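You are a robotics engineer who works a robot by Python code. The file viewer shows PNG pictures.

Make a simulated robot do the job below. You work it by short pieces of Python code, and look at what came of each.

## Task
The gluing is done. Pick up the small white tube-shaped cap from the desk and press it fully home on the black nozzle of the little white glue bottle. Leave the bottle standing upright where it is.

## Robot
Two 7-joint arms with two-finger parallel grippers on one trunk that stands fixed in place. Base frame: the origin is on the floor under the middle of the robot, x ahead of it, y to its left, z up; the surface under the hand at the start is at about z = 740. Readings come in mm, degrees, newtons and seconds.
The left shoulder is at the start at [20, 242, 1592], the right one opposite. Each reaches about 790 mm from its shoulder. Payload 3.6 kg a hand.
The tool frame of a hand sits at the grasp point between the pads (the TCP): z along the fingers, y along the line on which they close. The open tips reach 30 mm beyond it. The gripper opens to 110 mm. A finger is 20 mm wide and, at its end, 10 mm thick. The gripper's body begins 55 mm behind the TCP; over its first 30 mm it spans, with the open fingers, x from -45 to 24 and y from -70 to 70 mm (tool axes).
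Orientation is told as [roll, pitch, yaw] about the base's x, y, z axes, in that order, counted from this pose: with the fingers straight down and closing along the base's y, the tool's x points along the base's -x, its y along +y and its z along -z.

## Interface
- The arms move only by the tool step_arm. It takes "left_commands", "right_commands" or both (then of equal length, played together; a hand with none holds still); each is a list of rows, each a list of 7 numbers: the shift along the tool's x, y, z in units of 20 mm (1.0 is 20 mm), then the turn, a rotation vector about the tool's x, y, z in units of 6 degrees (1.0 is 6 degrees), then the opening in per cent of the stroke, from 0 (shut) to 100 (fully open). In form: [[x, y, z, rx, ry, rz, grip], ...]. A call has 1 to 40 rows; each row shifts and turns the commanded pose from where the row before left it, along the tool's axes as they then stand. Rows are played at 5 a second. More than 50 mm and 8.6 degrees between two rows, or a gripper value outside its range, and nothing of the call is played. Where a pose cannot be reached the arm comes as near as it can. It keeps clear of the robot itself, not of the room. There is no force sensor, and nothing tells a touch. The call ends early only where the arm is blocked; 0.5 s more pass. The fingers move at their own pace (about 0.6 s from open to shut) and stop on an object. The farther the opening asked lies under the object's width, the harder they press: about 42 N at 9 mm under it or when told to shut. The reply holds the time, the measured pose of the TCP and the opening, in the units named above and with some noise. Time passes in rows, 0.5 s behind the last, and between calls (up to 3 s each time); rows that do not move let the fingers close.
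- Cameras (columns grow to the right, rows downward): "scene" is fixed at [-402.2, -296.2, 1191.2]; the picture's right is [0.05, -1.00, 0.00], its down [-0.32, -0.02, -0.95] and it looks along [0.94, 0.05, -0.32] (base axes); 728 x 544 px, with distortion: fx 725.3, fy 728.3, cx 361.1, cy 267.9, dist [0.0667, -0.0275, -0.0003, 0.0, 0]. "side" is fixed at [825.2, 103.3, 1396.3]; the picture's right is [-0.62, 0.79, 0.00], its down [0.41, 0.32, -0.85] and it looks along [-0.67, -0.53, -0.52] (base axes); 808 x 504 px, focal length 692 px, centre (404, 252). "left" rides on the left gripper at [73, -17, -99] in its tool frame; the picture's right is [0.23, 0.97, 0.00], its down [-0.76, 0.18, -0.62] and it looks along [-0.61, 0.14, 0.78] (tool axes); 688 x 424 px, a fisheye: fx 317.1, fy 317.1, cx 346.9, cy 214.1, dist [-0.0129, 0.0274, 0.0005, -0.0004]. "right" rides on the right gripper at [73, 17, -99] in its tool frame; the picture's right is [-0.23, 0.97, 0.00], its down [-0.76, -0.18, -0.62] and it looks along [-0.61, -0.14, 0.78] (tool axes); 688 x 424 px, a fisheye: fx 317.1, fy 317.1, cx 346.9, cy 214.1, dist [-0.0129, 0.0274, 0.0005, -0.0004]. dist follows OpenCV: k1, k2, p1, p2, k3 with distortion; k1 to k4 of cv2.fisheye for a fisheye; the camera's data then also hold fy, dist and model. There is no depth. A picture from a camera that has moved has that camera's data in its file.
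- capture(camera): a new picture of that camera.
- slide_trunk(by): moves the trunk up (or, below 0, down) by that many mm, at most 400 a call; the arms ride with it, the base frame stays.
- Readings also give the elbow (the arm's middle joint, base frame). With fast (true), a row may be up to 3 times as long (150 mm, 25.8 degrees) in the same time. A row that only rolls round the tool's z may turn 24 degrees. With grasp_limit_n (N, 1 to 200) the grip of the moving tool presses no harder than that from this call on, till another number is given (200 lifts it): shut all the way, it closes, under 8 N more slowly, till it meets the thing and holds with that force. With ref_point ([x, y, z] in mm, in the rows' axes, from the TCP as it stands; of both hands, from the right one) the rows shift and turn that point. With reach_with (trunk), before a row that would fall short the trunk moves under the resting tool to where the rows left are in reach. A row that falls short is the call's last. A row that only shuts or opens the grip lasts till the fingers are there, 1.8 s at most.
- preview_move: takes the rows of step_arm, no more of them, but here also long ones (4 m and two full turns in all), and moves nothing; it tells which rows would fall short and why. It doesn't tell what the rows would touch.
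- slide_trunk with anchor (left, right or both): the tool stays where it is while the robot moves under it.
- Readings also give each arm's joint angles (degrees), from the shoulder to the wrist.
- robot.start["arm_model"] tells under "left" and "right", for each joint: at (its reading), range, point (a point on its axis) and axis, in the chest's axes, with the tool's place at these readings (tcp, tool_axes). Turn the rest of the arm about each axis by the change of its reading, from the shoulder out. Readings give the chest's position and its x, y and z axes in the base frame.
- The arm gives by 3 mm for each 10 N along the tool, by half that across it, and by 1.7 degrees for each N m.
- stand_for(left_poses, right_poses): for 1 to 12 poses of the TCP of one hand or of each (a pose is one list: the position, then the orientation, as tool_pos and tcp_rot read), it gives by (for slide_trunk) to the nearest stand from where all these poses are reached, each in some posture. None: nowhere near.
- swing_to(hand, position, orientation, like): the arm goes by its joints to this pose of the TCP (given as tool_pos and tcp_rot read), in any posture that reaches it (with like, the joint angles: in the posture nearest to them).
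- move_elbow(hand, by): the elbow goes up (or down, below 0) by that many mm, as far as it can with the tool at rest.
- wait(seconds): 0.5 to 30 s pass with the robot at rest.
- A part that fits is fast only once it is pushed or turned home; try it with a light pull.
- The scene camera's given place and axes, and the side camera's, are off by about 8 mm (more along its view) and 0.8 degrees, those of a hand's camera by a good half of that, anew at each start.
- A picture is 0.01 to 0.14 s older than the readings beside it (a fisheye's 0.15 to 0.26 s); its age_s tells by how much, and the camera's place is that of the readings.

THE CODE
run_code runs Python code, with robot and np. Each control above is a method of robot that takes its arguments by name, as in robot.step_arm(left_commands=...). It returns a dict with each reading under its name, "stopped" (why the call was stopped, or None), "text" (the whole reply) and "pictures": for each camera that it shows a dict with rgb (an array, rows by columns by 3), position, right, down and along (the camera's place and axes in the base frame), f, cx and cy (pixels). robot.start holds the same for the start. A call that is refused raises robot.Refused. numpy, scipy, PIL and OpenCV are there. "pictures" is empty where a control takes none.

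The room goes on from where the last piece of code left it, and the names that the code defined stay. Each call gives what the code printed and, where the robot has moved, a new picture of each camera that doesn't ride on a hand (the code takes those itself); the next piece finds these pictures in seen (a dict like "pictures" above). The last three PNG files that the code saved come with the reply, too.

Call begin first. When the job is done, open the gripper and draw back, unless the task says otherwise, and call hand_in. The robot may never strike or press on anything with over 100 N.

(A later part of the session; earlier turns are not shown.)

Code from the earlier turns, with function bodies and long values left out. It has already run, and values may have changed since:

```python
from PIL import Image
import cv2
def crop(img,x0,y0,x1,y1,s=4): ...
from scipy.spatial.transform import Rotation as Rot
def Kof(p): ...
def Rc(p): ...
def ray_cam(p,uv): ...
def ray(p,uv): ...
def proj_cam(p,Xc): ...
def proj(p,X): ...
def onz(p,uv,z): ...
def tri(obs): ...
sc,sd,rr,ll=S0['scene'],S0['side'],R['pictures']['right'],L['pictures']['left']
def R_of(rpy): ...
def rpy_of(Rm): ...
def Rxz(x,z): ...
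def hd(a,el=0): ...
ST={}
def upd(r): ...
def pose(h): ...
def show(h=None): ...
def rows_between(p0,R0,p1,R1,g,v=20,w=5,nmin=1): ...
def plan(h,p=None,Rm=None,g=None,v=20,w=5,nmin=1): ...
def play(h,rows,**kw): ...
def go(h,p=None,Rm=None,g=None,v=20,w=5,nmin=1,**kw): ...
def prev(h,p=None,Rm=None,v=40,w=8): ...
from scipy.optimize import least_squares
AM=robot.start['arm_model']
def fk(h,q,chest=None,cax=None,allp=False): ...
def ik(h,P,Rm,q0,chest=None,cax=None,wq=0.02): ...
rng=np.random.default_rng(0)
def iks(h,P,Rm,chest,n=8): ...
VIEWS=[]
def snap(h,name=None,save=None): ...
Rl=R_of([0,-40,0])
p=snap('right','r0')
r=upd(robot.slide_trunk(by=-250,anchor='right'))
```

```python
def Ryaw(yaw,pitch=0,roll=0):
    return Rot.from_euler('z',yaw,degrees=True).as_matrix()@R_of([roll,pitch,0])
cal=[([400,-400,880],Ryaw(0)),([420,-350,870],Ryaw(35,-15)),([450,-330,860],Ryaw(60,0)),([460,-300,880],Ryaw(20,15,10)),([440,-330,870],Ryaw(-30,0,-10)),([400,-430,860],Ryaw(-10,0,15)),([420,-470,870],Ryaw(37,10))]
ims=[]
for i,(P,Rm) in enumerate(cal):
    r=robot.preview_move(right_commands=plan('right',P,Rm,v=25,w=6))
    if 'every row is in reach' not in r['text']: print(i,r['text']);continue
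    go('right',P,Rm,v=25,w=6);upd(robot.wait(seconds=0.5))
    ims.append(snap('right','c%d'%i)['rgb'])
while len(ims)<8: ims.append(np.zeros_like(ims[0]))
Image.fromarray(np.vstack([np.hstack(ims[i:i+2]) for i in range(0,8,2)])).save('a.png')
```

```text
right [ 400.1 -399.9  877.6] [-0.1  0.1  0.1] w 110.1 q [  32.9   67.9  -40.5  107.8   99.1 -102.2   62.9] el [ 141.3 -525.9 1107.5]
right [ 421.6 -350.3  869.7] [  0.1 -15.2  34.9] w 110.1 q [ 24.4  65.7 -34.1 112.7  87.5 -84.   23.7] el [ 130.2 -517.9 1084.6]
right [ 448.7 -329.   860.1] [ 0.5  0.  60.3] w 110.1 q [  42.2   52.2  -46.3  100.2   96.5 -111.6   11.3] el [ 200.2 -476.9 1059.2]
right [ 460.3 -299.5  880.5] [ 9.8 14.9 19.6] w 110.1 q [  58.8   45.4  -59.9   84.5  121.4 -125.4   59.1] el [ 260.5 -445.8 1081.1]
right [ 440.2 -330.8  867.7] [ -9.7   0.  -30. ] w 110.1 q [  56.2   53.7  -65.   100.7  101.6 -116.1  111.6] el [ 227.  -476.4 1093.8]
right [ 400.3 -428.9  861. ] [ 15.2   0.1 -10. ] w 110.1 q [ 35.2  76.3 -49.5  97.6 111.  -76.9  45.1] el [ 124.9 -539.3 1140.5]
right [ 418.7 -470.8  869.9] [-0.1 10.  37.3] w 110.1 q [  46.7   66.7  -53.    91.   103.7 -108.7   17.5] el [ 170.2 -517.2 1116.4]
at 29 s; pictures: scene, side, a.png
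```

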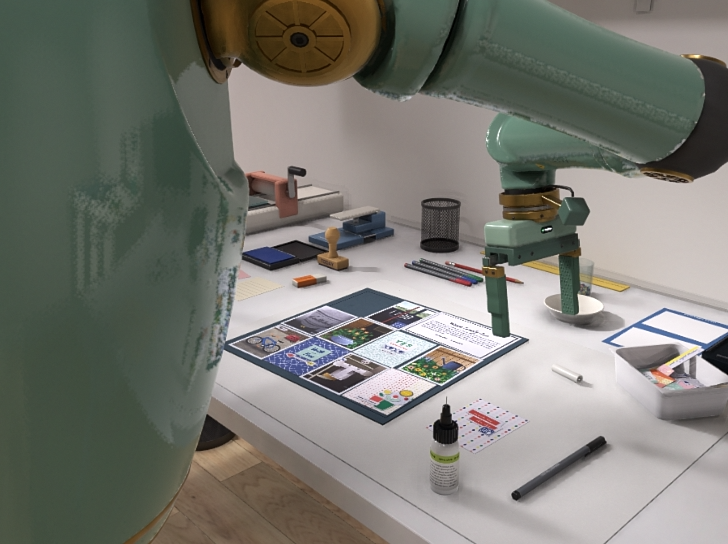

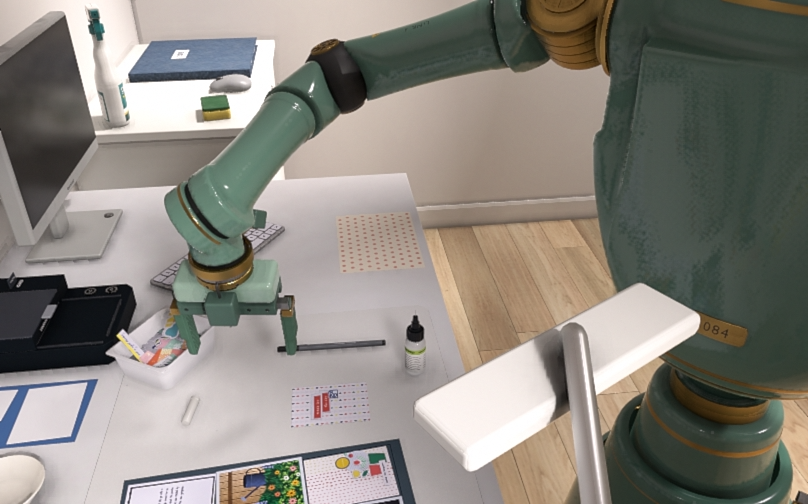

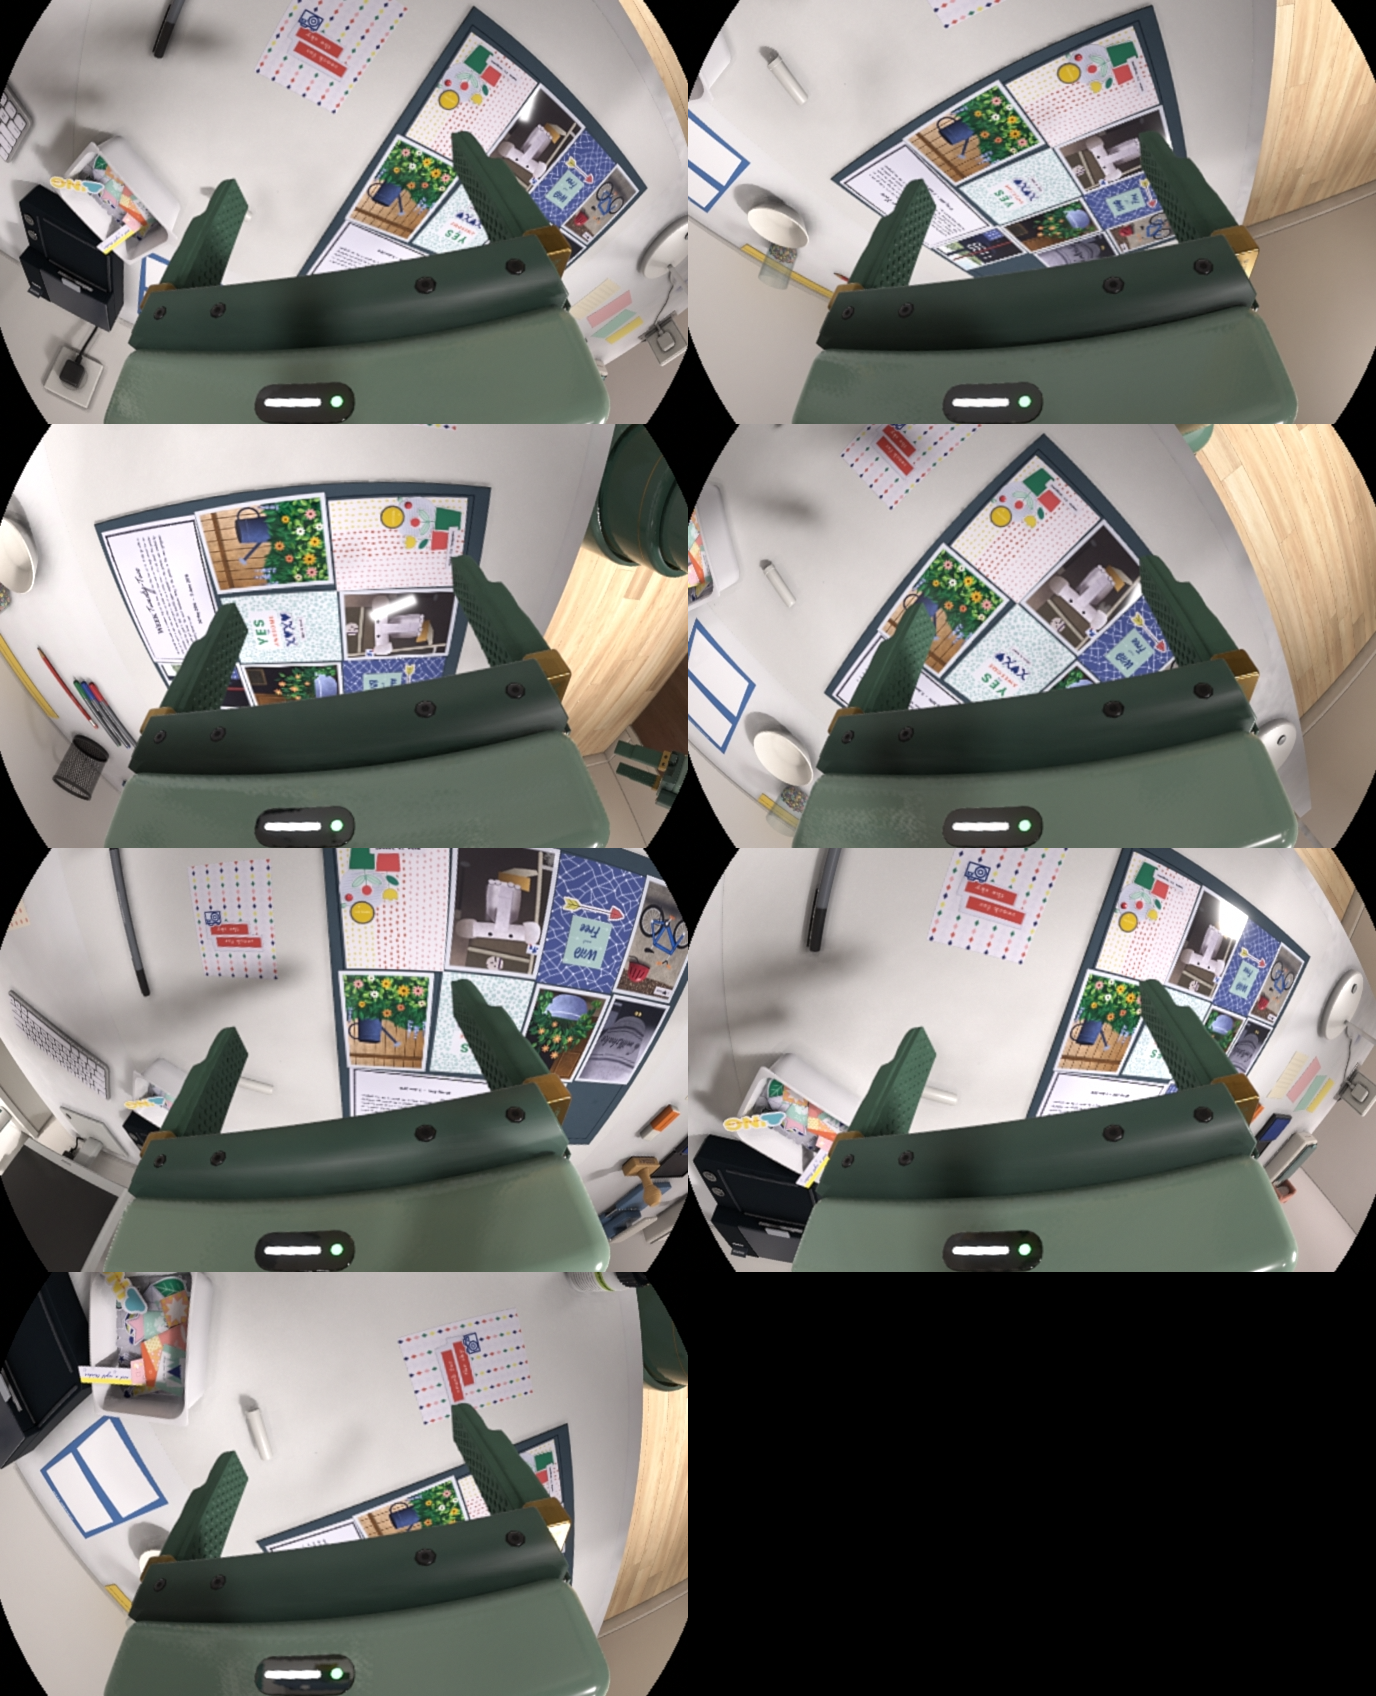

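```python
# nominal mounts
def nominal(h):
    ps=[v for v in VIEWS if v['hand']==h]
    t=np.mean([v['tR'].T@(v['position']-v['tp']) for v in ps],0)
    Rm=Rot.from_matrix([v['tR'].T@Rc(v) for v in ps]).mean().as_matrix()
    return t,Rm
NOM={'right':nominal('right')};print(NOM)
COR={'right':np.zeros(6),'left':np.zeros(6)}
def cam(v,c=None):
    if 'hand' not in v:
        return v
    h=v['hand'];c=COR[h] if c is None else c
    t0,R0=NOM[h]
    Rtool=Rc(v)@R0.T   # finer than the rounded rpy
    U,_,Vt=np.linalg.svd(Rtool);Rtool=U@Vt
    Rw=Rtool@Rot.from_rotvec(np.radians(c[3:6])).as_matrix()@R0
    o=dict(v);o['position']=v['position']+Rtool@c[:3];o['right'],o['down'],o['along']=Rw.T
    return o
gm=np.zeros((424,688),np.uint8)
cv2.fillPoly(gm,[np.array([[95,424],[125,340],[135,285],[185,210],[222,172],[240,172],[255,205],[230,282],[475,244],[445,170],[445,125],[472,125],[510,155],[555,220],[578,245],[580,305],[620,424]])],255)
GM={'right':gm}
yy,xx=np.mgrid[:424,:688];circ=np.hypot(xx-347,yy-214)<335
def ortho(v,x0,x1,y0,y1,z=742,s=2,c=None):
    p=cam(v,c);X,Y=np.meshgrid(np.arange(x0,x1,1/s),np.arange(y0,y1,1/s))
    uv=proj(p,np.c_[X.ravel(),Y.ravel(),np.full(X.size,z)]).astype(np.float32).reshape(*X.shape,2)
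    im=cv2.remap(v['rgb'],uv[...,0],uv[...,1],cv2.INTER_CUBIC)
    ok=np.full(v['rgb'].shape[:2],255,np.uint8)
    if 'hand' in v: ok=((GM[v['hand']]==0)&circ).astype(np.uint8)*255
    m=cv2.remap(ok,uv[...,0],uv[...,1],cv2.INTER_NEAREST)
    return im,m,uv
BOX=(250,680,-520,-120)
def tracks_for(vs,ref,s=1.5,hw=16,sr=14,thr=0.8):
    O=[ortho(v,*BOX,s=s) for v in vs];G=[cv2.GaussianBlur(cv2.cvtColor(o[0],cv2.COLOR_RGB2GRAY),(0,0),1.0) for o in O]
    Mk=[cv2.erode(o[1],np.ones((2*hw+2*sr+3,)*2,np.uint8),borderValue=0) for o in O]
    T=[]
    for a in ref:
        pts=cv2.goodFeaturesToTrack(G[a],70,0.03,14,mask=Mk[a],blockSize=9)
        if pts is None: continue
        for x,y in pts[:,0].astype(int):
            tp=G[a][y-hw:y+hw+1,x-hw:x+hw+1];tr=[(a,O[a][2][y,x].astype(float))]
            for b in range(len(vs)):
                if b==a or not Mk[b][y,x]: continue
                res=cv2.matchTemplate(G[b][y-hw-sr:y+hw+sr+1,x-hw-sr:x+hw+sr+1],tp,cv2.TM_CCOEFF_NORMED)
                _,mx,_,(i,j)=cv2.minMaxLoc(res)
                if mx<thr or not(0<i<2*sr and 0<j<2*sr): continue
                di=0.5*(res[j,i-1]-res[j,i+1])/(res[j,i-1]-2*mx+res[j,i+1]);dj=0.5*(res[j-1,i]-res[j+1,i])/(res[j-1,i]-2*mx+res[j+1,i])
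                xx_,yy_=x+i+di-sr,y+j+dj-sr
                tr.append((b,proj(cam(vs[b]),[BOX[0]+xx_/s,BOX[2]+yy_/s,742])[0]))
            if len(tr)>=3: T.append(tr)
    return T
def solve_mount(vs,T,h):
    obs=[(k,b,uv) for k,tr in enumerate(T) for b,uv in tr]
    K_=np.array([o[0] for o in obs]);B_=np.array([o[1] for o in obs]);D_=np.array([ray_cam(vs[o[1]],o[2]) for o in obs])
    def f(x,full=False):
        cs=[cam(v,x[:6]) if v.get('hand')==h else cam(v) for v in vs]
        Os=np.array([c['position'] for c in cs])[B_];Ds=np.einsum('nij,nj->ni',np.array([Rc(c) for c in cs])[B_],D_)
        Mm=np.eye(3)-Ds[:,:,None]*Ds[:,None,:]
        A=np.zeros((len(T),3,3));b=np.zeros((len(T),3));np.add.at(A,K_,Mm);np.add.at(b,K_,np.einsum('nij,nj->ni',Mm,Os))
        X=np.linalg.solve(A,b[...,None])[...,0];e=X[K_]-Os
        r=np.einsum('nij,nj->ni',Mm,e)/np.linalg.norm(e,axis=1)[:,None]*317
        if full: return X,r
        return np.r_[r.ravel(),x[:3]/5,x[3:6]/0.5]
    s=least_squares(f,COR[h],loss='soft_l1',f_scale=0.4)
    X,r=f(s.x,True);n=np.linalg.norm(r,axis=1)
    print('n',len(T),len(obs),'cor',s.x,'median res px',np.median(n),'before',np.median(np.linalg.norm(f(np.zeros(6),True)[1],axis=1)),'z',np.percentile(X[:,2],[10,50,90]))
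    print('per view',[round(float(np.median(n[B_==b])),2) if (B_==b).any() else None for b in range(len(vs))])
    return s.x,X
vs=[v for v in VIEWS if v['hand']=='right']
for it in range(2):
    T=tracks_for(vs,[3,4,5,6,7,8],sr=14 if it==0 else 6);COR['right'],X=solve_mount(vs,T,'right')
A_=np.c_[X[:,0]-450,X[:,1]+350,np.ones(len(X))];print(least_squares(lambda a:A_@a-X[:,2],[0,0,742],loss='soft_l1').x*[1000,1000,1])
m=(X[:,0]<365)&(X[:,1]<-350);print('card z',np.median(X[m,2]),m.sum())
```

```text
{'right': (array([ 73.91,  17.75, -98.28]), array([[-0.23, -0.76, -0.61],
       [ 0.97, -0.18, -0.14],
       [-0.  , -0.62,  0.78]]))}
n 382 2120 cor [  5.54   5.08 -10.06   0.21  -0.36  -0.09] median res px 0.7157868675607557 before 1.9648061162190387 z [743.58 744.65 745.44]
per view [0.41, 1.1, 1.21, 1.4, 1.21, 0.64, 0.25, 0.4, 0.48, 0.44]
n 396 2463 cor [ 5.61  4.96 -9.9   0.19 -0.38 -0.1 ] median res px 0.7040564394773304 before 2.004729812412535 z [743.53 744.63 745.45]
per view [0.39, 1.12, 1.19, 1.43, 1.22, 0.64, 0.25, 0.44, 0.48, 0.44]
[  2.51   0.77 744.51]
card z 743.7964167676727 46
at 29 s; pictures: none, as the robot has not moved
```

```python
def tool_cam(h,c=None):
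    c=COR[h] if c is None else c;t0,R0=NOM[h]
    v=[v for v in VIEWS if v['hand']==h][0];o={k:v[k] for k in('f','fy','cx','cy','dist','model')}
    o['position']=t0+c[:3];o['right'],o['down'],o['along']=(Rot.from_rotvec(np.radians(c[3:6])).as_matrix()@R0).T
    return o
v=vs[8];s=5
def draw(im,uv,x0,y0,s,col,r=3):
    for u in np.atleast_2d(uv): cv2.circle(im,(int(round((u[0]-x0+.5)*s-.5)),int(round((u[1]-y0+.5)*s-.5))),r,col,-1)
pts=[[x,y,30] for x in(-10,10) for y in(-55,55,-65,65)]
a=crop(v['rgb'],180,160,280,260,7);b=crop(v['rgb'],430,110,530,210,7)
for c,col in((np.zeros(6),(255,0,0)),(COR['right'],(0,0,255))):
    uv=proj(tool_cam('right',c),pts);draw(a,uv,180,160,7,col);draw(b,uv,430,110,7,col)
Image.fromarray(np.hstack([a,b])).save('a.png')
def solve_free(vs,T,h,sp=1.0,sr=0.2):
    obs=[(k,b,uv) for k,tr in enumerate(T) for b,uv in tr]
    K_=np.array([o[0] for o in obs]);B_=np.array([o[1] for o in obs]);D_=np.array([ray_cam(vs[o[1]],o[2]) for o in obs])
    def f(x,full=False):
        d=x[6:].reshape(-1,6)
        cs=[cam(v,x[:6]+d[i]) for i,v in enumerate(vs)]
        Os=np.array([c['position'] for c in cs])[B_];Ds=np.einsum('nij,nj->ni',np.array([Rc(c) for c in cs])[B_],D_)
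        Mm=np.eye(3)-Ds[:,:,None]*Ds[:,None,:]
        A=np.zeros((len(T),3,3));b=np.zeros((len(T),3));np.add.at(A,K_,Mm);np.add.at(b,K_,np.einsum('nij,nj->ni',Mm,Os))
        X=np.linalg.solve(A,b[...,None])[...,0];e=X[K_]-Os
        r=np.einsum('nij,nj->ni',Mm,e)/np.linalg.norm(e,axis=1)[:,None]*317
        if full: return X,r
        return np.r_[r.ravel(),x[:3]/4*.3,x[3:6]/0.5*.3,(d[:,:3]/sp*.3).ravel(),(d[:,3:]/sr*.3).ravel()]
    s=least_squares(f,np.zeros(6+6*len(vs)),loss='soft_l1',f_scale=0.5,max_nfev=25)
    X,r=f(s.x,True);n=np.linalg.norm(r,axis=1)
    print('cor',s.x[:6],'median res px',np.median(n),'z',np.percentile(X[:,2],[10,50,90]));print(s.x[6:].reshape(-1,6))
    return s.x,X
xf,Xf=solve_free(vs,T,'right')
```

```text
cor [ 4.7   4.   -7.6  -0.   -0.25 -0.04] median res px 0.06911385577252678 z [741.38 743.41 744.09]
[[-0.18  0.28  0.   -0.02 -0.1   0.01]
 [-0.32  0.09  0.82 -0.02  0.2  -0.01]
 [ 0.45 -0.62 -0.08  0.1  -0.14  0.08]
 [-0.95  0.55 -0.59  0.05 -0.02 -0.04]
 [-0.19  0.66  0.28 -0.04 -0.01 -0.07]
 [ 0.65  0.12 -0.22 -0.01  0.05 -0.06]
 [-0.16 -0.57 -0.22 -0.03 -0.03 -0.03]
 [ 0.84  0.38 -0.11  0.01 -0.07  0.07]
 [ 0.29 -0.5  -0.94 -0.    0.1   0.02]
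 [-0.17 -0.19  0.73 -0.03 -0.02  0.02]]
at 29 s; pictures: a.png
```

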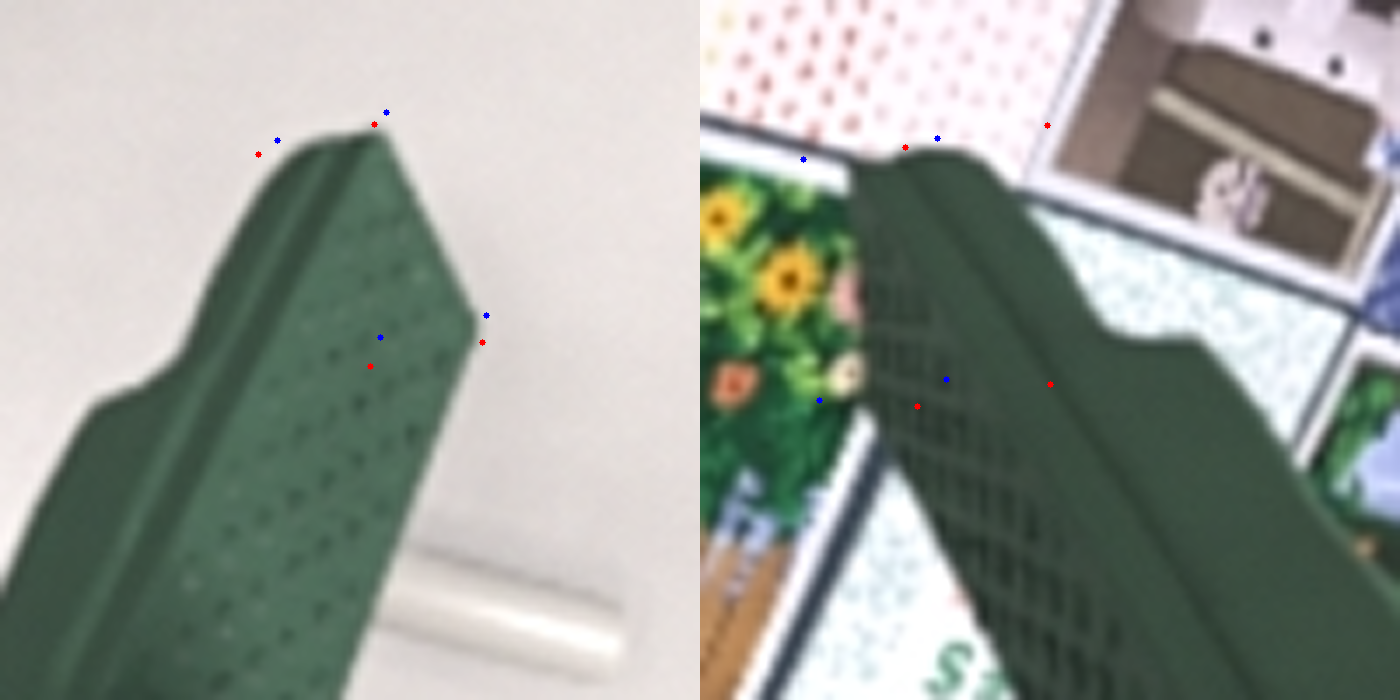

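```python
COR['right']=xf[:6].copy()
r=upd(robot.slide_trunk(by=-60,anchor='right'));show()
go('right',[455,-515,850],Ryaw(37,10),g=40,v=20)
upd(robot.wait(seconds=0.5));p1=snap('right','cap1');p1['w']=ST['right_grip_width']
Image.fromarray(crop(p1['rgb'],220,60,470,260,5)).save('a.png')
```

```text
left [310.4 190.6 769.4] [ -0.4 -39.9   0. ] w 109.9 q [-29.5   3.3 -13.6 138.5   5.2 -70.7  32.5] el [-93.6 251.  897.9]
right [ 419.5 -469.8  870.1] [-0.2  9.8 37.1] w 110.1 q [  51.6   73.7  -49.8  100.5  113.3 -116.8   24.7] el [ 167.3 -533.2 1086.1]
chest [62.0, 0.4, 1159.4] [-272.0, 491.0] t 30.8
right [ 454.3 -515.4  849.8] [ 0.1 10.2 37.1] w 43.8 q [  53.4   67.   -48.3   83.4  108.4 -116.5   12.4] el [ 193.  -522.3 1064.8]
at 33 s; pictures: scene, side, a.png
```

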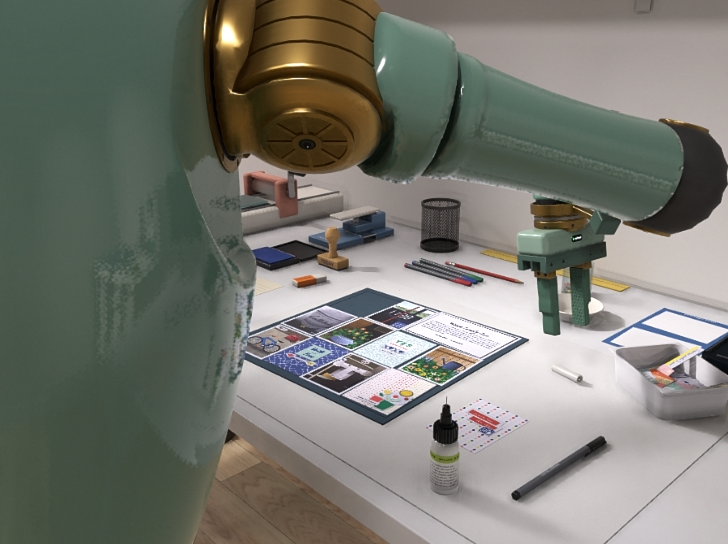

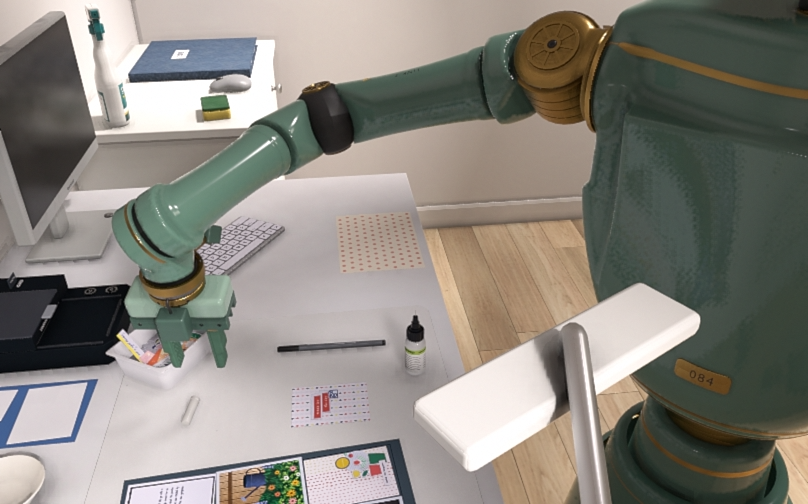

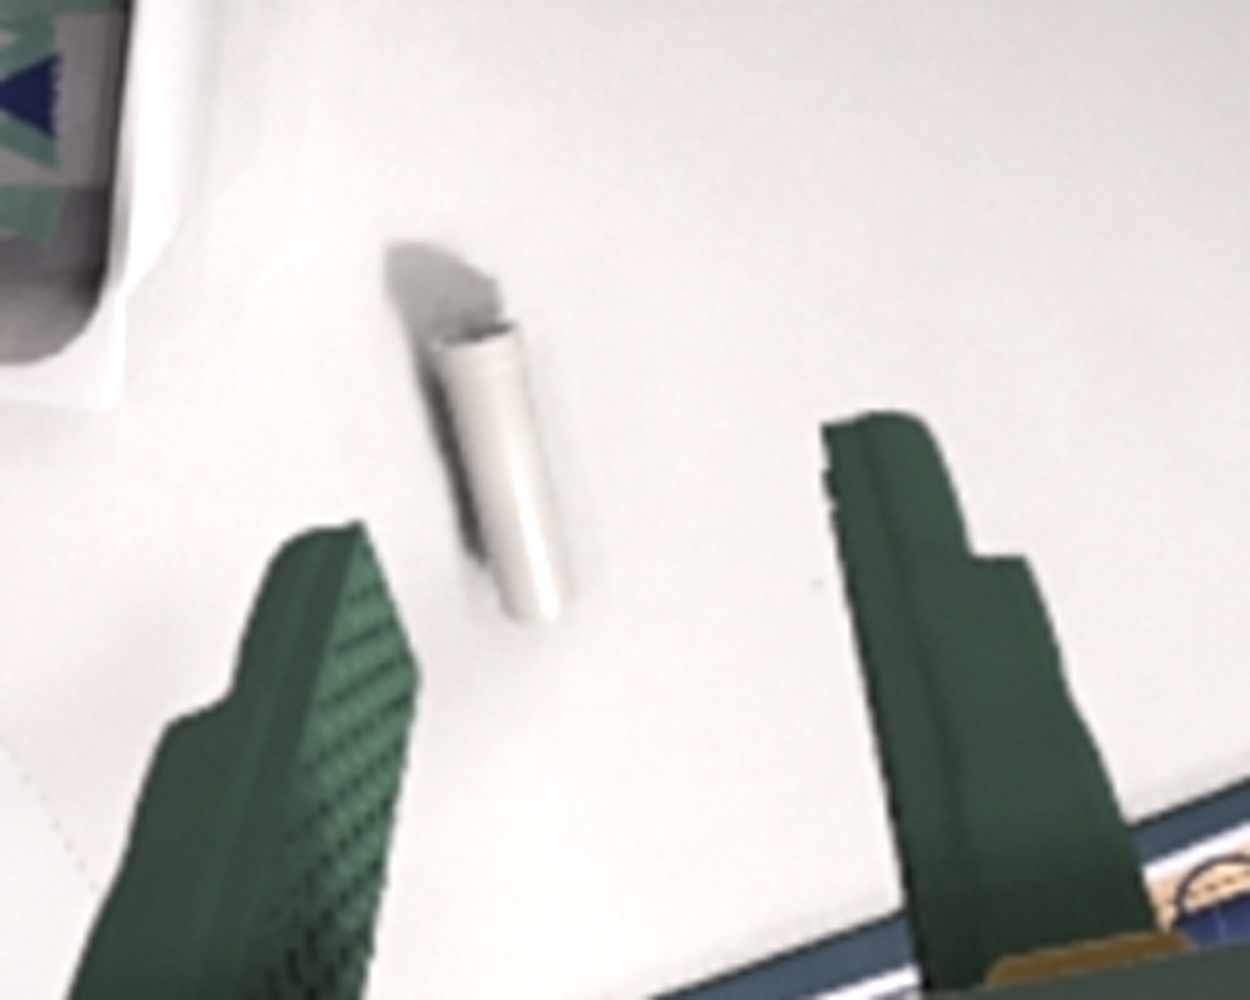

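```python
FP={'right':[([10,-55,30],(234.2,178.1)),([-10,-55,30],(247.9,205.9)),([10,55,30],(450.9,132.4)),([-10,55,30],(452.9,167.4)),
 ([10,-21.9,30],(291.5,163.5)),([-10,-21.9,30],(303.9,194.9)),([10,21.9,30],(383.7,144.7))]}
def solve_free(vs,T,h,sp=0.6,sr=0.1,wf=1.0):
    obs=[(k,b,uv) for k,tr in enumerate(T) for b,uv in tr]
    K_=np.array([o[0] for o in obs]);B_=np.array([o[1] for o in obs]);D_=np.array([ray_cam(vs[o[1]],o[2]) for o in obs])
    P3=np.array([a for a,b in FP[h]],float);P2=np.array([b for a,b in FP[h]])
    def f(x,full=False):
        d=x[6:].reshape(-1,6)
        cs=[cam(v,x[:6]+d[i]) for i,v in enumerate(vs)]
        Os=np.array([c['position'] for c in cs])[B_];Ds=np.einsum('nij,nj->ni',np.array([Rc(c) for c in cs])[B_],D_)
        Mm=np.eye(3)-Ds[:,:,None]*Ds[:,None,:]
        A=np.zeros((len(T),3,3));b=np.zeros((len(T),3));np.add.at(A,K_,Mm);np.add.at(b,K_,np.einsum('nij,nj->ni',Mm,Os))
        X=np.linalg.solve(A,b[...,None])[...,0];e=X[K_]-Os
        r=np.einsum('nij,nj->ni',Mm,e)/np.linalg.norm(e,axis=1)[:,None]*317
        rf=proj(tool_cam(h,x[:6]),P3)-P2
        if full: return X,r,rf
        return np.r_[r.ravel()*.5,rf.ravel()*wf*.3/.5,x[:3]/4*.3,x[3:6]/0.5*.3,(d[:,:3]/sp*.3).ravel(),(d[:,3:]/sr*.3).ravel()]
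    s=least_squares(f,np.zeros(6+6*len(vs)),loss='soft_l1',f_scale=0.5,max_nfev=25)
    X,r,rf=f(s.x,True);n=np.linalg.norm(r,axis=1)
    print('cor',s.x[:6],'median res px',np.median(n),'z',np.percentile(X[:,2],[10,50,90]));print(s.x[6:].reshape(-1,6));print(rf.T)
    return s.x,X
P3=np.array([a for a,b in FP['right']],float);P2=np.array([b for a,b in FP['right']])
s=least_squares(lambda c:np.r_[(proj(tool_cam('right',c),P3)-P2).ravel()/.4,c[:3]/5,c[3:]/.5],np.zeros(6));print('fingers only',s.x,s.fun[:14]*.4)
xf,Xf=solve_free(vs,T,'right')
m=(Xf[:,0]<365)&(Xf[:,1]<-350);print('card z',np.median(Xf[m,2]),m.sum())
COR['right']=xf[:6].copy()
ims=[]
for v in [vs[4],vs[6],vs[9],p1]:
    u=proj(cam(v),[471,-528,748])[0].astype(int);print(v['name'],u-45)
    ims.append(crop(v['rgb'],u[0]-45,u[1]-45,u[0]+45,u[1]+45,7))
Image.fromarray(np.vstack([np.hstack(ims[:2]),np.hstack(ims[2:])])).save('a.png')
```

```text
fingers only [ 4.76  2.99 -3.47  0.18 -0.97 -0.07] [-1.05 -0.84  0.23  1.04  0.1   0.01  0.04  0.51  1.11 -0.59  0.97  0.42 -1.39 -0.42]
cor [ 3.47  2.65 -5.02  0.01 -0.26 -0.11] median res px 0.07389888388661148 z [739.28 741.21 741.83]
[[-0.51  0.25  0.06 -0.04 -0.07 -0.01]
 [-0.11  0.33  1.14 -0.05  0.16 -0.01]
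 [ 0.11 -0.42 -0.05  0.07 -0.08  0.07]
 [-0.89  0.79 -0.43  0.01 -0.05 -0.05]
 [ 1.1   0.51  0.25 -0.06  0.03 -0.06]
 [ 2.    0.11 -0.19 -0.    0.07 -0.05]
 [-0.1  -0.56 -0.56  0.04 -0.04 -0.01]
 [ 0.4   1.45 -0.2  -0.05 -0.01  0.04]
 [ 0.25 -0.41 -1.04 -0.    0.07  0.01]
 [-0.11 -0.06  0.41  0.    0.02  0.02]]
[[-0.68  0.4  -0.49 -0.41  1.33  1.05 -1.59]
 [-0.83  1.24  0.06  0.62 -0.57  0.59 -0.38]]
card z 739.3083715405428 46
c1 [53 35]
c3 [ 44 116]
c6 [214 116]
cap1 [278 109]
at 33 s; pictures: a.png
```

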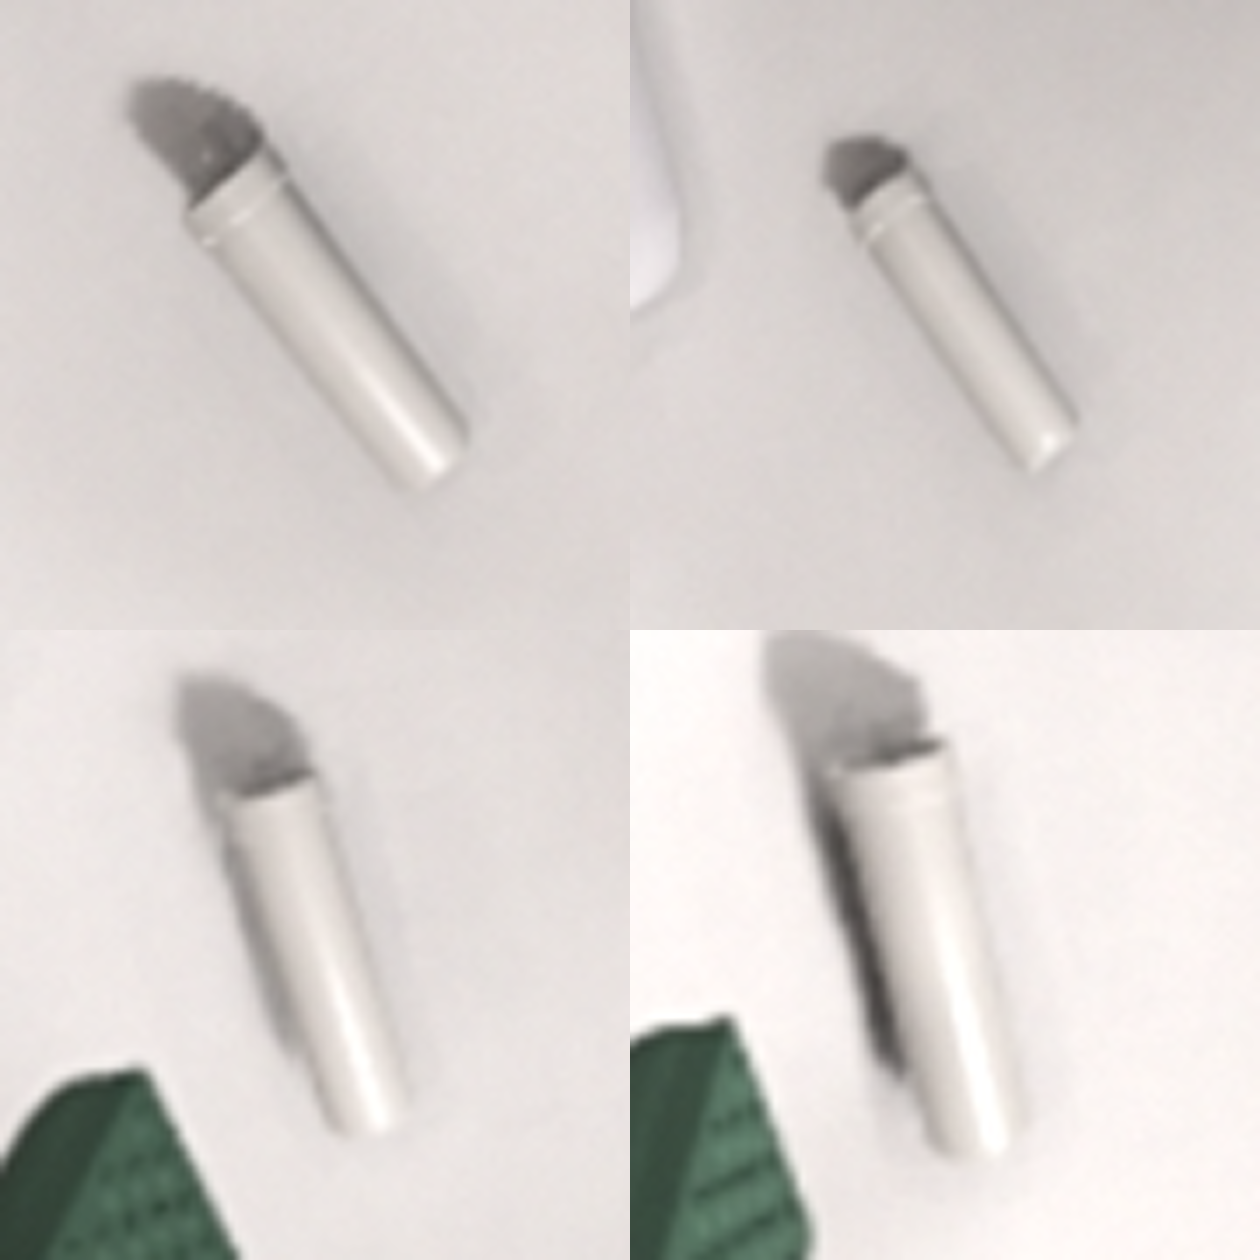

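```python
def solve_free(vs,T,h,sp=0.6,sr=0.1,wf=1.0):
    obs=[(k,b,uv) for k,tr in enumerate(T) for b,uv in tr]
    K_=np.array([o[0] for o in obs]);B_=np.array([o[1] for o in obs]);D_=np.array([ray_cam(vs[o[1]],o[2]) for o in obs])
    P3=np.array([a for a,b in FP[h]],float);P2=np.array([b for a,b in FP[h]])
    def f(x,full=False):
        d=x[8:].reshape(-1,6)
        cs=[cam(v,x[:6]+d[i]) for i,v in enumerate(vs)]
        Os=np.array([c['position'] for c in cs])[B_];Ds=np.einsum('nij,nj->ni',np.array([Rc(c) for c in cs])[B_],D_)
        Mm=np.eye(3)-Ds[:,:,None]*Ds[:,None,:]
        A=np.zeros((len(T),3,3));b=np.zeros((len(T),3));np.add.at(A,K_,Mm);np.add.at(b,K_,np.einsum('nij,nj->ni',Mm,Os))
        X=np.linalg.solve(A,b[...,None])[...,0];e=X[K_]-Os
        r=np.einsum('nij,nj->ni',Mm,e)/np.linalg.norm(e,axis=1)[:,None]*317
        rf=proj(tool_cam(h,x[:6]),P3+np.sign(P3)*[x[7],x[6],0])-P2
        if full: return X,r,rf
        return np.r_[r.ravel()*.5,rf.ravel()*wf*.3/.4,x[:3]/4*.3,x[3:6]/0.5*.3,x[6:8]/2*.3,(d[:,:3]/sp*.3).ravel(),(d[:,3:]/sr*.3).ravel()]
    s=least_squares(f,np.zeros(8+6*len(vs)),loss='soft_l1',f_scale=0.5,max_nfev=25)
    X,r,rf=f(s.x,True);n=np.linalg.norm(r,axis=1)
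    print('cor',s.x[:8],'median res px',np.median(n),'z',np.percentile(X[:,2],[10,50,90]));print(s.x[8:].reshape(-1,6));print(rf.T)
    return s.x,X
xf,Xf=solve_free(vs,T,'right')
m=(Xf[:,0]<365)&(Xf[:,1]<-350);print('card z',np.median(Xf[m,2]),m.sum())
COR['right']=xf[:6].copy()
for i,v in enumerate(vs): v['dc']=xf[8:].reshape(-1,6)[i]
def camf(v): return cam(v,COR[v['hand']]+v.get('dc',0))
def px(x0,y0,s,u,v): return (x0+(u+.5)/s-.5,y0+(v+.5)/s-.5)
op=[(camf(vs[4]),px(53,35,7,226,175)),(camf(vs[6]),px(44,116,7,882-630,187)),(camf(vs[9]),px(214,116,7,270,782-630)),(camf(p1),px(278,109,7,892-630,752-630))]
cl=[(camf(vs[4]),px(53,35,7,440,462)),(camf(vs[6]),px(44,116,7,1052-630,450)),(camf(vs[9]),px(214,116,7,368,1120-630)),(camf(p1),px(278,109,7,975-630,1138-630))]
a,ea=tri(op);b,eb=tri(cl);print(a,ea,b,eb,np.linalg.norm(b-a),np.degrees(np.arctan2(*(b-a)[[1,0]])))
for (c1,u1),(c2,u2) in zip(op,cl): print(onz(c1,u1,747),onz(c2,u2,747))
```

```text
cor [ 4.84  3.1  -7.75  0.03 -0.24 -0.05  1.16 -0.2 ] median res px 0.07290213064231826 z [741.19 743.08 743.71]
[[-0.24  0.26 -0.13 -0.04 -0.08 -0.01]
 [-0.16  0.13  0.94 -0.03  0.14 -0.01]
 [ 0.08 -0.63 -0.23  0.08 -0.1   0.08]
 [-1.02  0.47 -0.39  0.02 -0.06 -0.04]
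 [ 0.1   0.77  0.26 -0.06  0.01 -0.07]
 [ 1.17  0.49 -0.09 -0.03  0.07 -0.06]
 [-0.12 -0.21 -0.21 -0.   -0.04 -0.01]
 [ 0.04  0.58  0.   -0.03 -0.04  0.05]
 [ 0.13 -0.44 -0.95 -0.    0.04  0.01]
 [ 0.04  0.02  0.54 -0.    0.04  0.02]]
[[-0.34  0.18 -0.2  -0.17  0.34 -0.32  0.15]
 [-0.38  0.52  0.41 -0.39  0.16  0.01 -0.25]]
card z 741.233992775698 46
[ 453.05 -541.81  747.4 ] [0.7, 1.02, 0.23, 0.83] [ 490.48 -517.32  745.29] [0.54, 0.41, 0.13, 0.3] 44.781755406321764 33.195244134780964
[ 453.17 -541.25  747.  ] [ 488.71 -515.69  747.  ]
[ 452.13 -542.47  747.  ] [ 489.8  -516.41  747.  ]
[ 453.35 -542.1   747.  ] [ 489.65 -517.23  747.  ]
[ 453.99 -541.99  747.  ] [ 490.07 -517.43  747.  ]
at 33 s; pictures: none, as the robot has not moved
```

```python
Image.fromarray(crop(p1['rgb'],0,0,344,212,4)).save('a.png')
Image.fromarray(crop(vs[9]['rgb'],0,0,344,212,4)).save('b.png')
Image.fromarray(crop(vs[8]['rgb'],0,170,344,382,4)).save('c.png')
print('strip end',tri([(camf(vs[9]),(79,1374-1272)),(camf(vs[8]),(800-688,1185-848))]), tri([(sd,(119,334)),(sc,(697,348))]))
print('ING',tri([(sd,(178,301)),(camf(vs[8]),(726-688,1124-848)),(camf(vs[3]),(50,183))]))
```

```text
strip end (array([ 459.13, -690.25,  793.37]), [1.11, 1.11]) (array([ 468.94, -681.31,  792.8 ]), [0.73, 0.73])
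ING (array([ 366.01, -689.42,  790.88]), [1.96, 0.87, 2.55])
at 33 s; pictures: a.png, b.png, c.png
```

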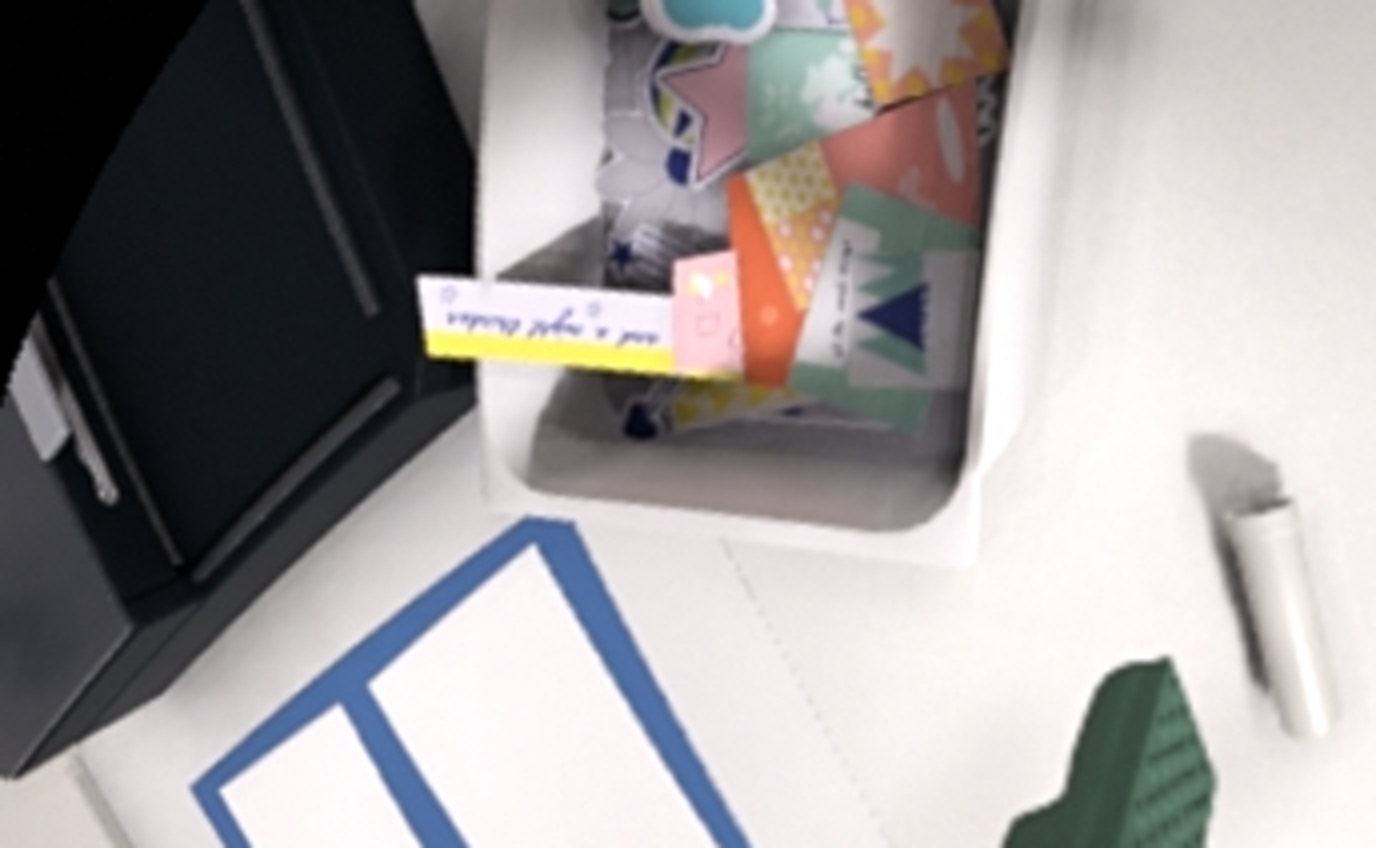

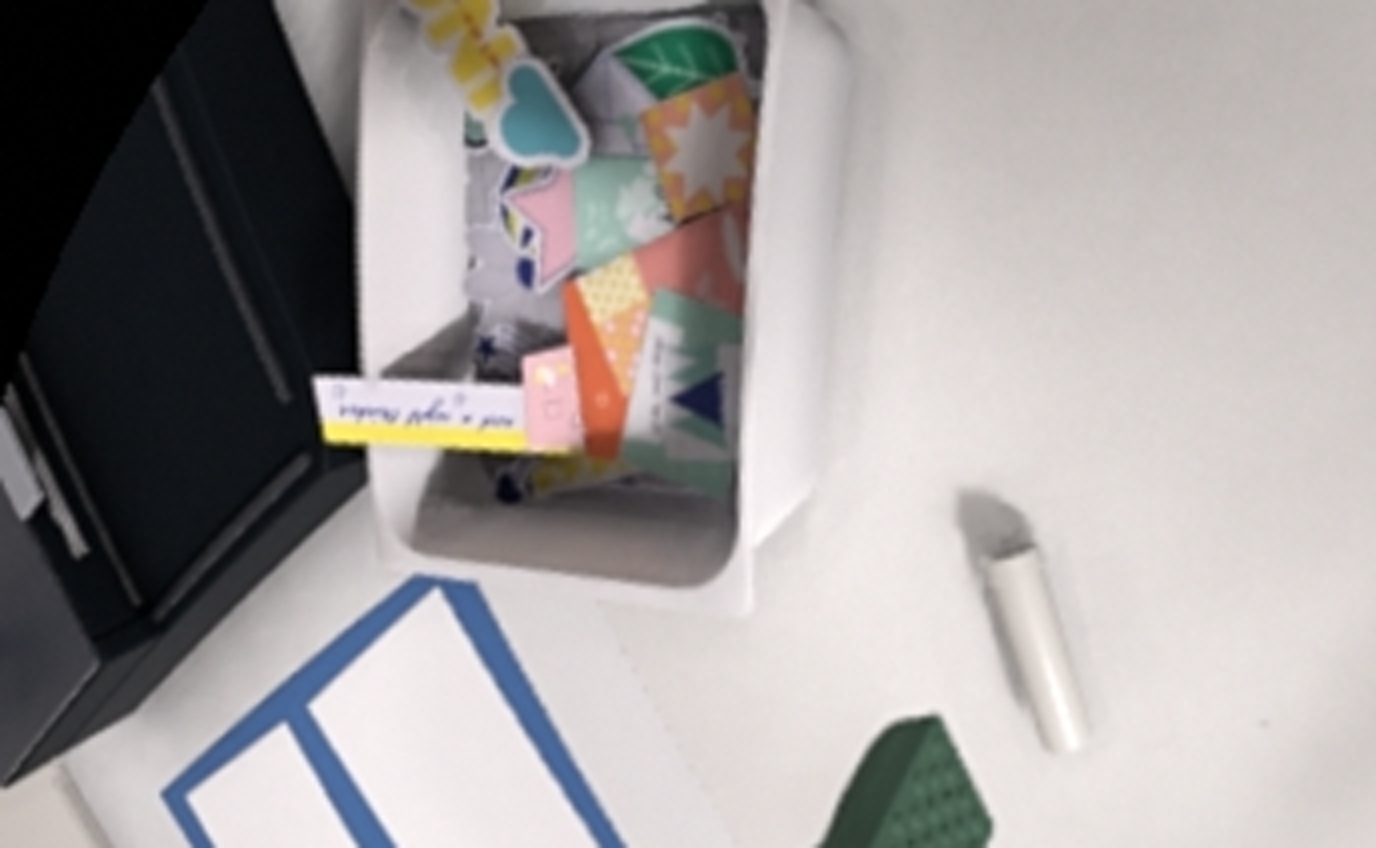

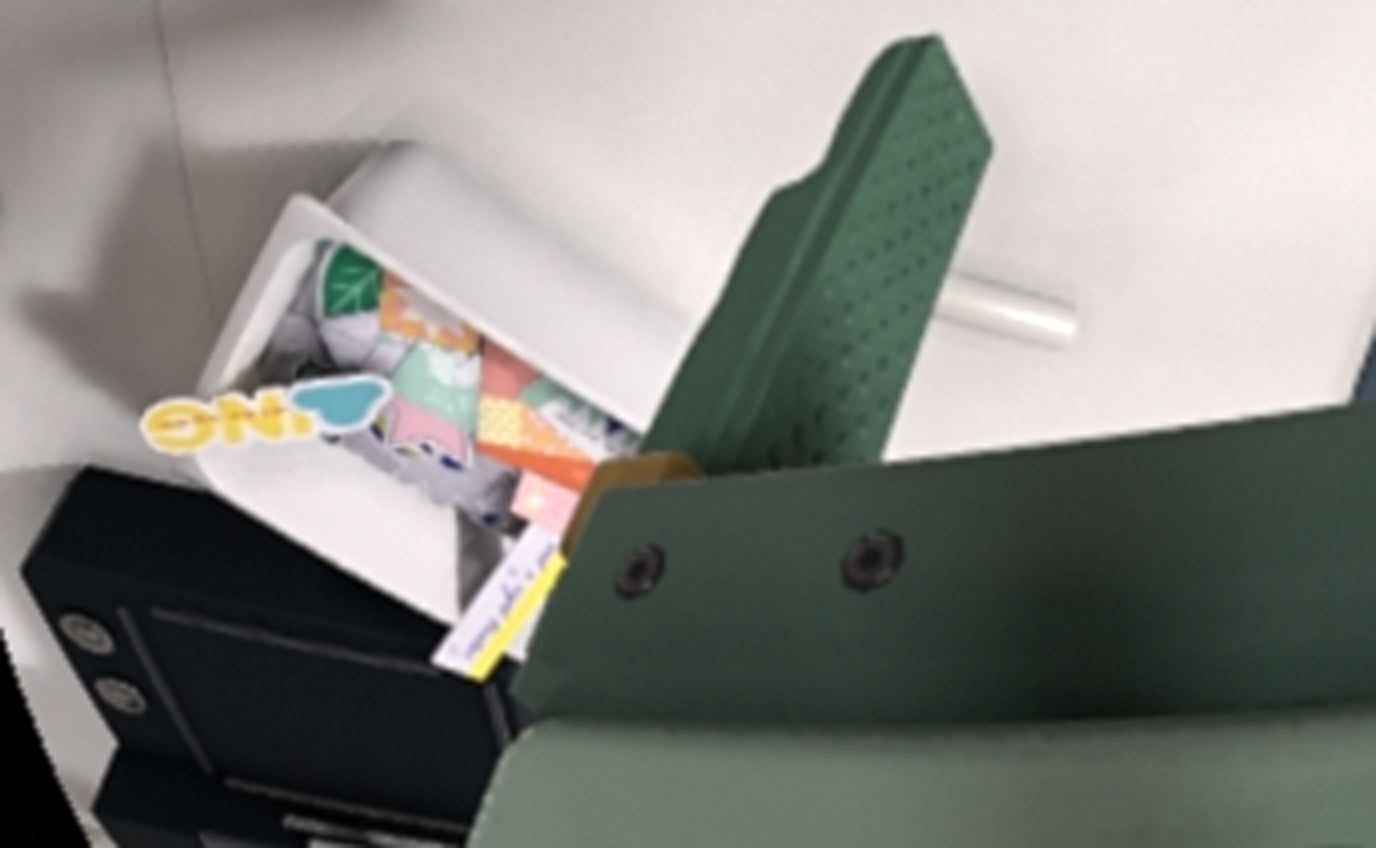

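```python
capO=np.array([453.5,-542.0,746.8]);capH=33.7;cu=hd(capH)
Rg=Ryaw(capH,10);print(Rg.T)
gp=capO+26*cu
tipz=741+0.8+1.74
tip=gp+Rg[:,2]*(gp[2]-tipz)/-Rg[2,2]
Pg=tip-30*Rg[:,2];print(Pg)
prev('right',Pg,Rg,v=15)
go('right',Pg+[0,0,26],Rg,g=26,v=10)
upd(robot.wait(seconds=0.5));p2=snap('right','cap2')
def circle3(c,u,r,n=24):
    u=np.array(u,float);u/=np.linalg.norm(u);a=np.cross(u,[0.3,0.5,0.8]);a/=np.linalg.norm(a);b=np.cross(u,a)
    t=np.linspace(0,2*np.pi,n,endpoint=False);return c+r*(np.outer(np.cos(t),a)+np.outer(np.sin(t),b))
im=crop(p2['rgb'],270,90,430,250,7);im2=im.copy()
draw(im2,proj(cam(p2),np.r_[circle3(capO,cu,5.9),circle3(capO+44.5*cu,cu,5.3)]),270,90,7,(255,0,0),2)
Image.fromarray(im2).save('a.png')
```

```text
[[-0.82 -0.55  0.17]
 [-0.55  0.83  0.  ]
 [-0.14 -0.1  -0.98]]
[ 478.99 -525.    773.08]
every row is in reach
right [ 478.5 -525.4  800.5] [ 0.5 10.  33.6] w 29.0 q [  53.7   58.1  -48.2   68.3  100.1 -110.8    5.6] el [ 225.7 -495.8 1039.9]
at 35 s; pictures: scene, side, a.png
```

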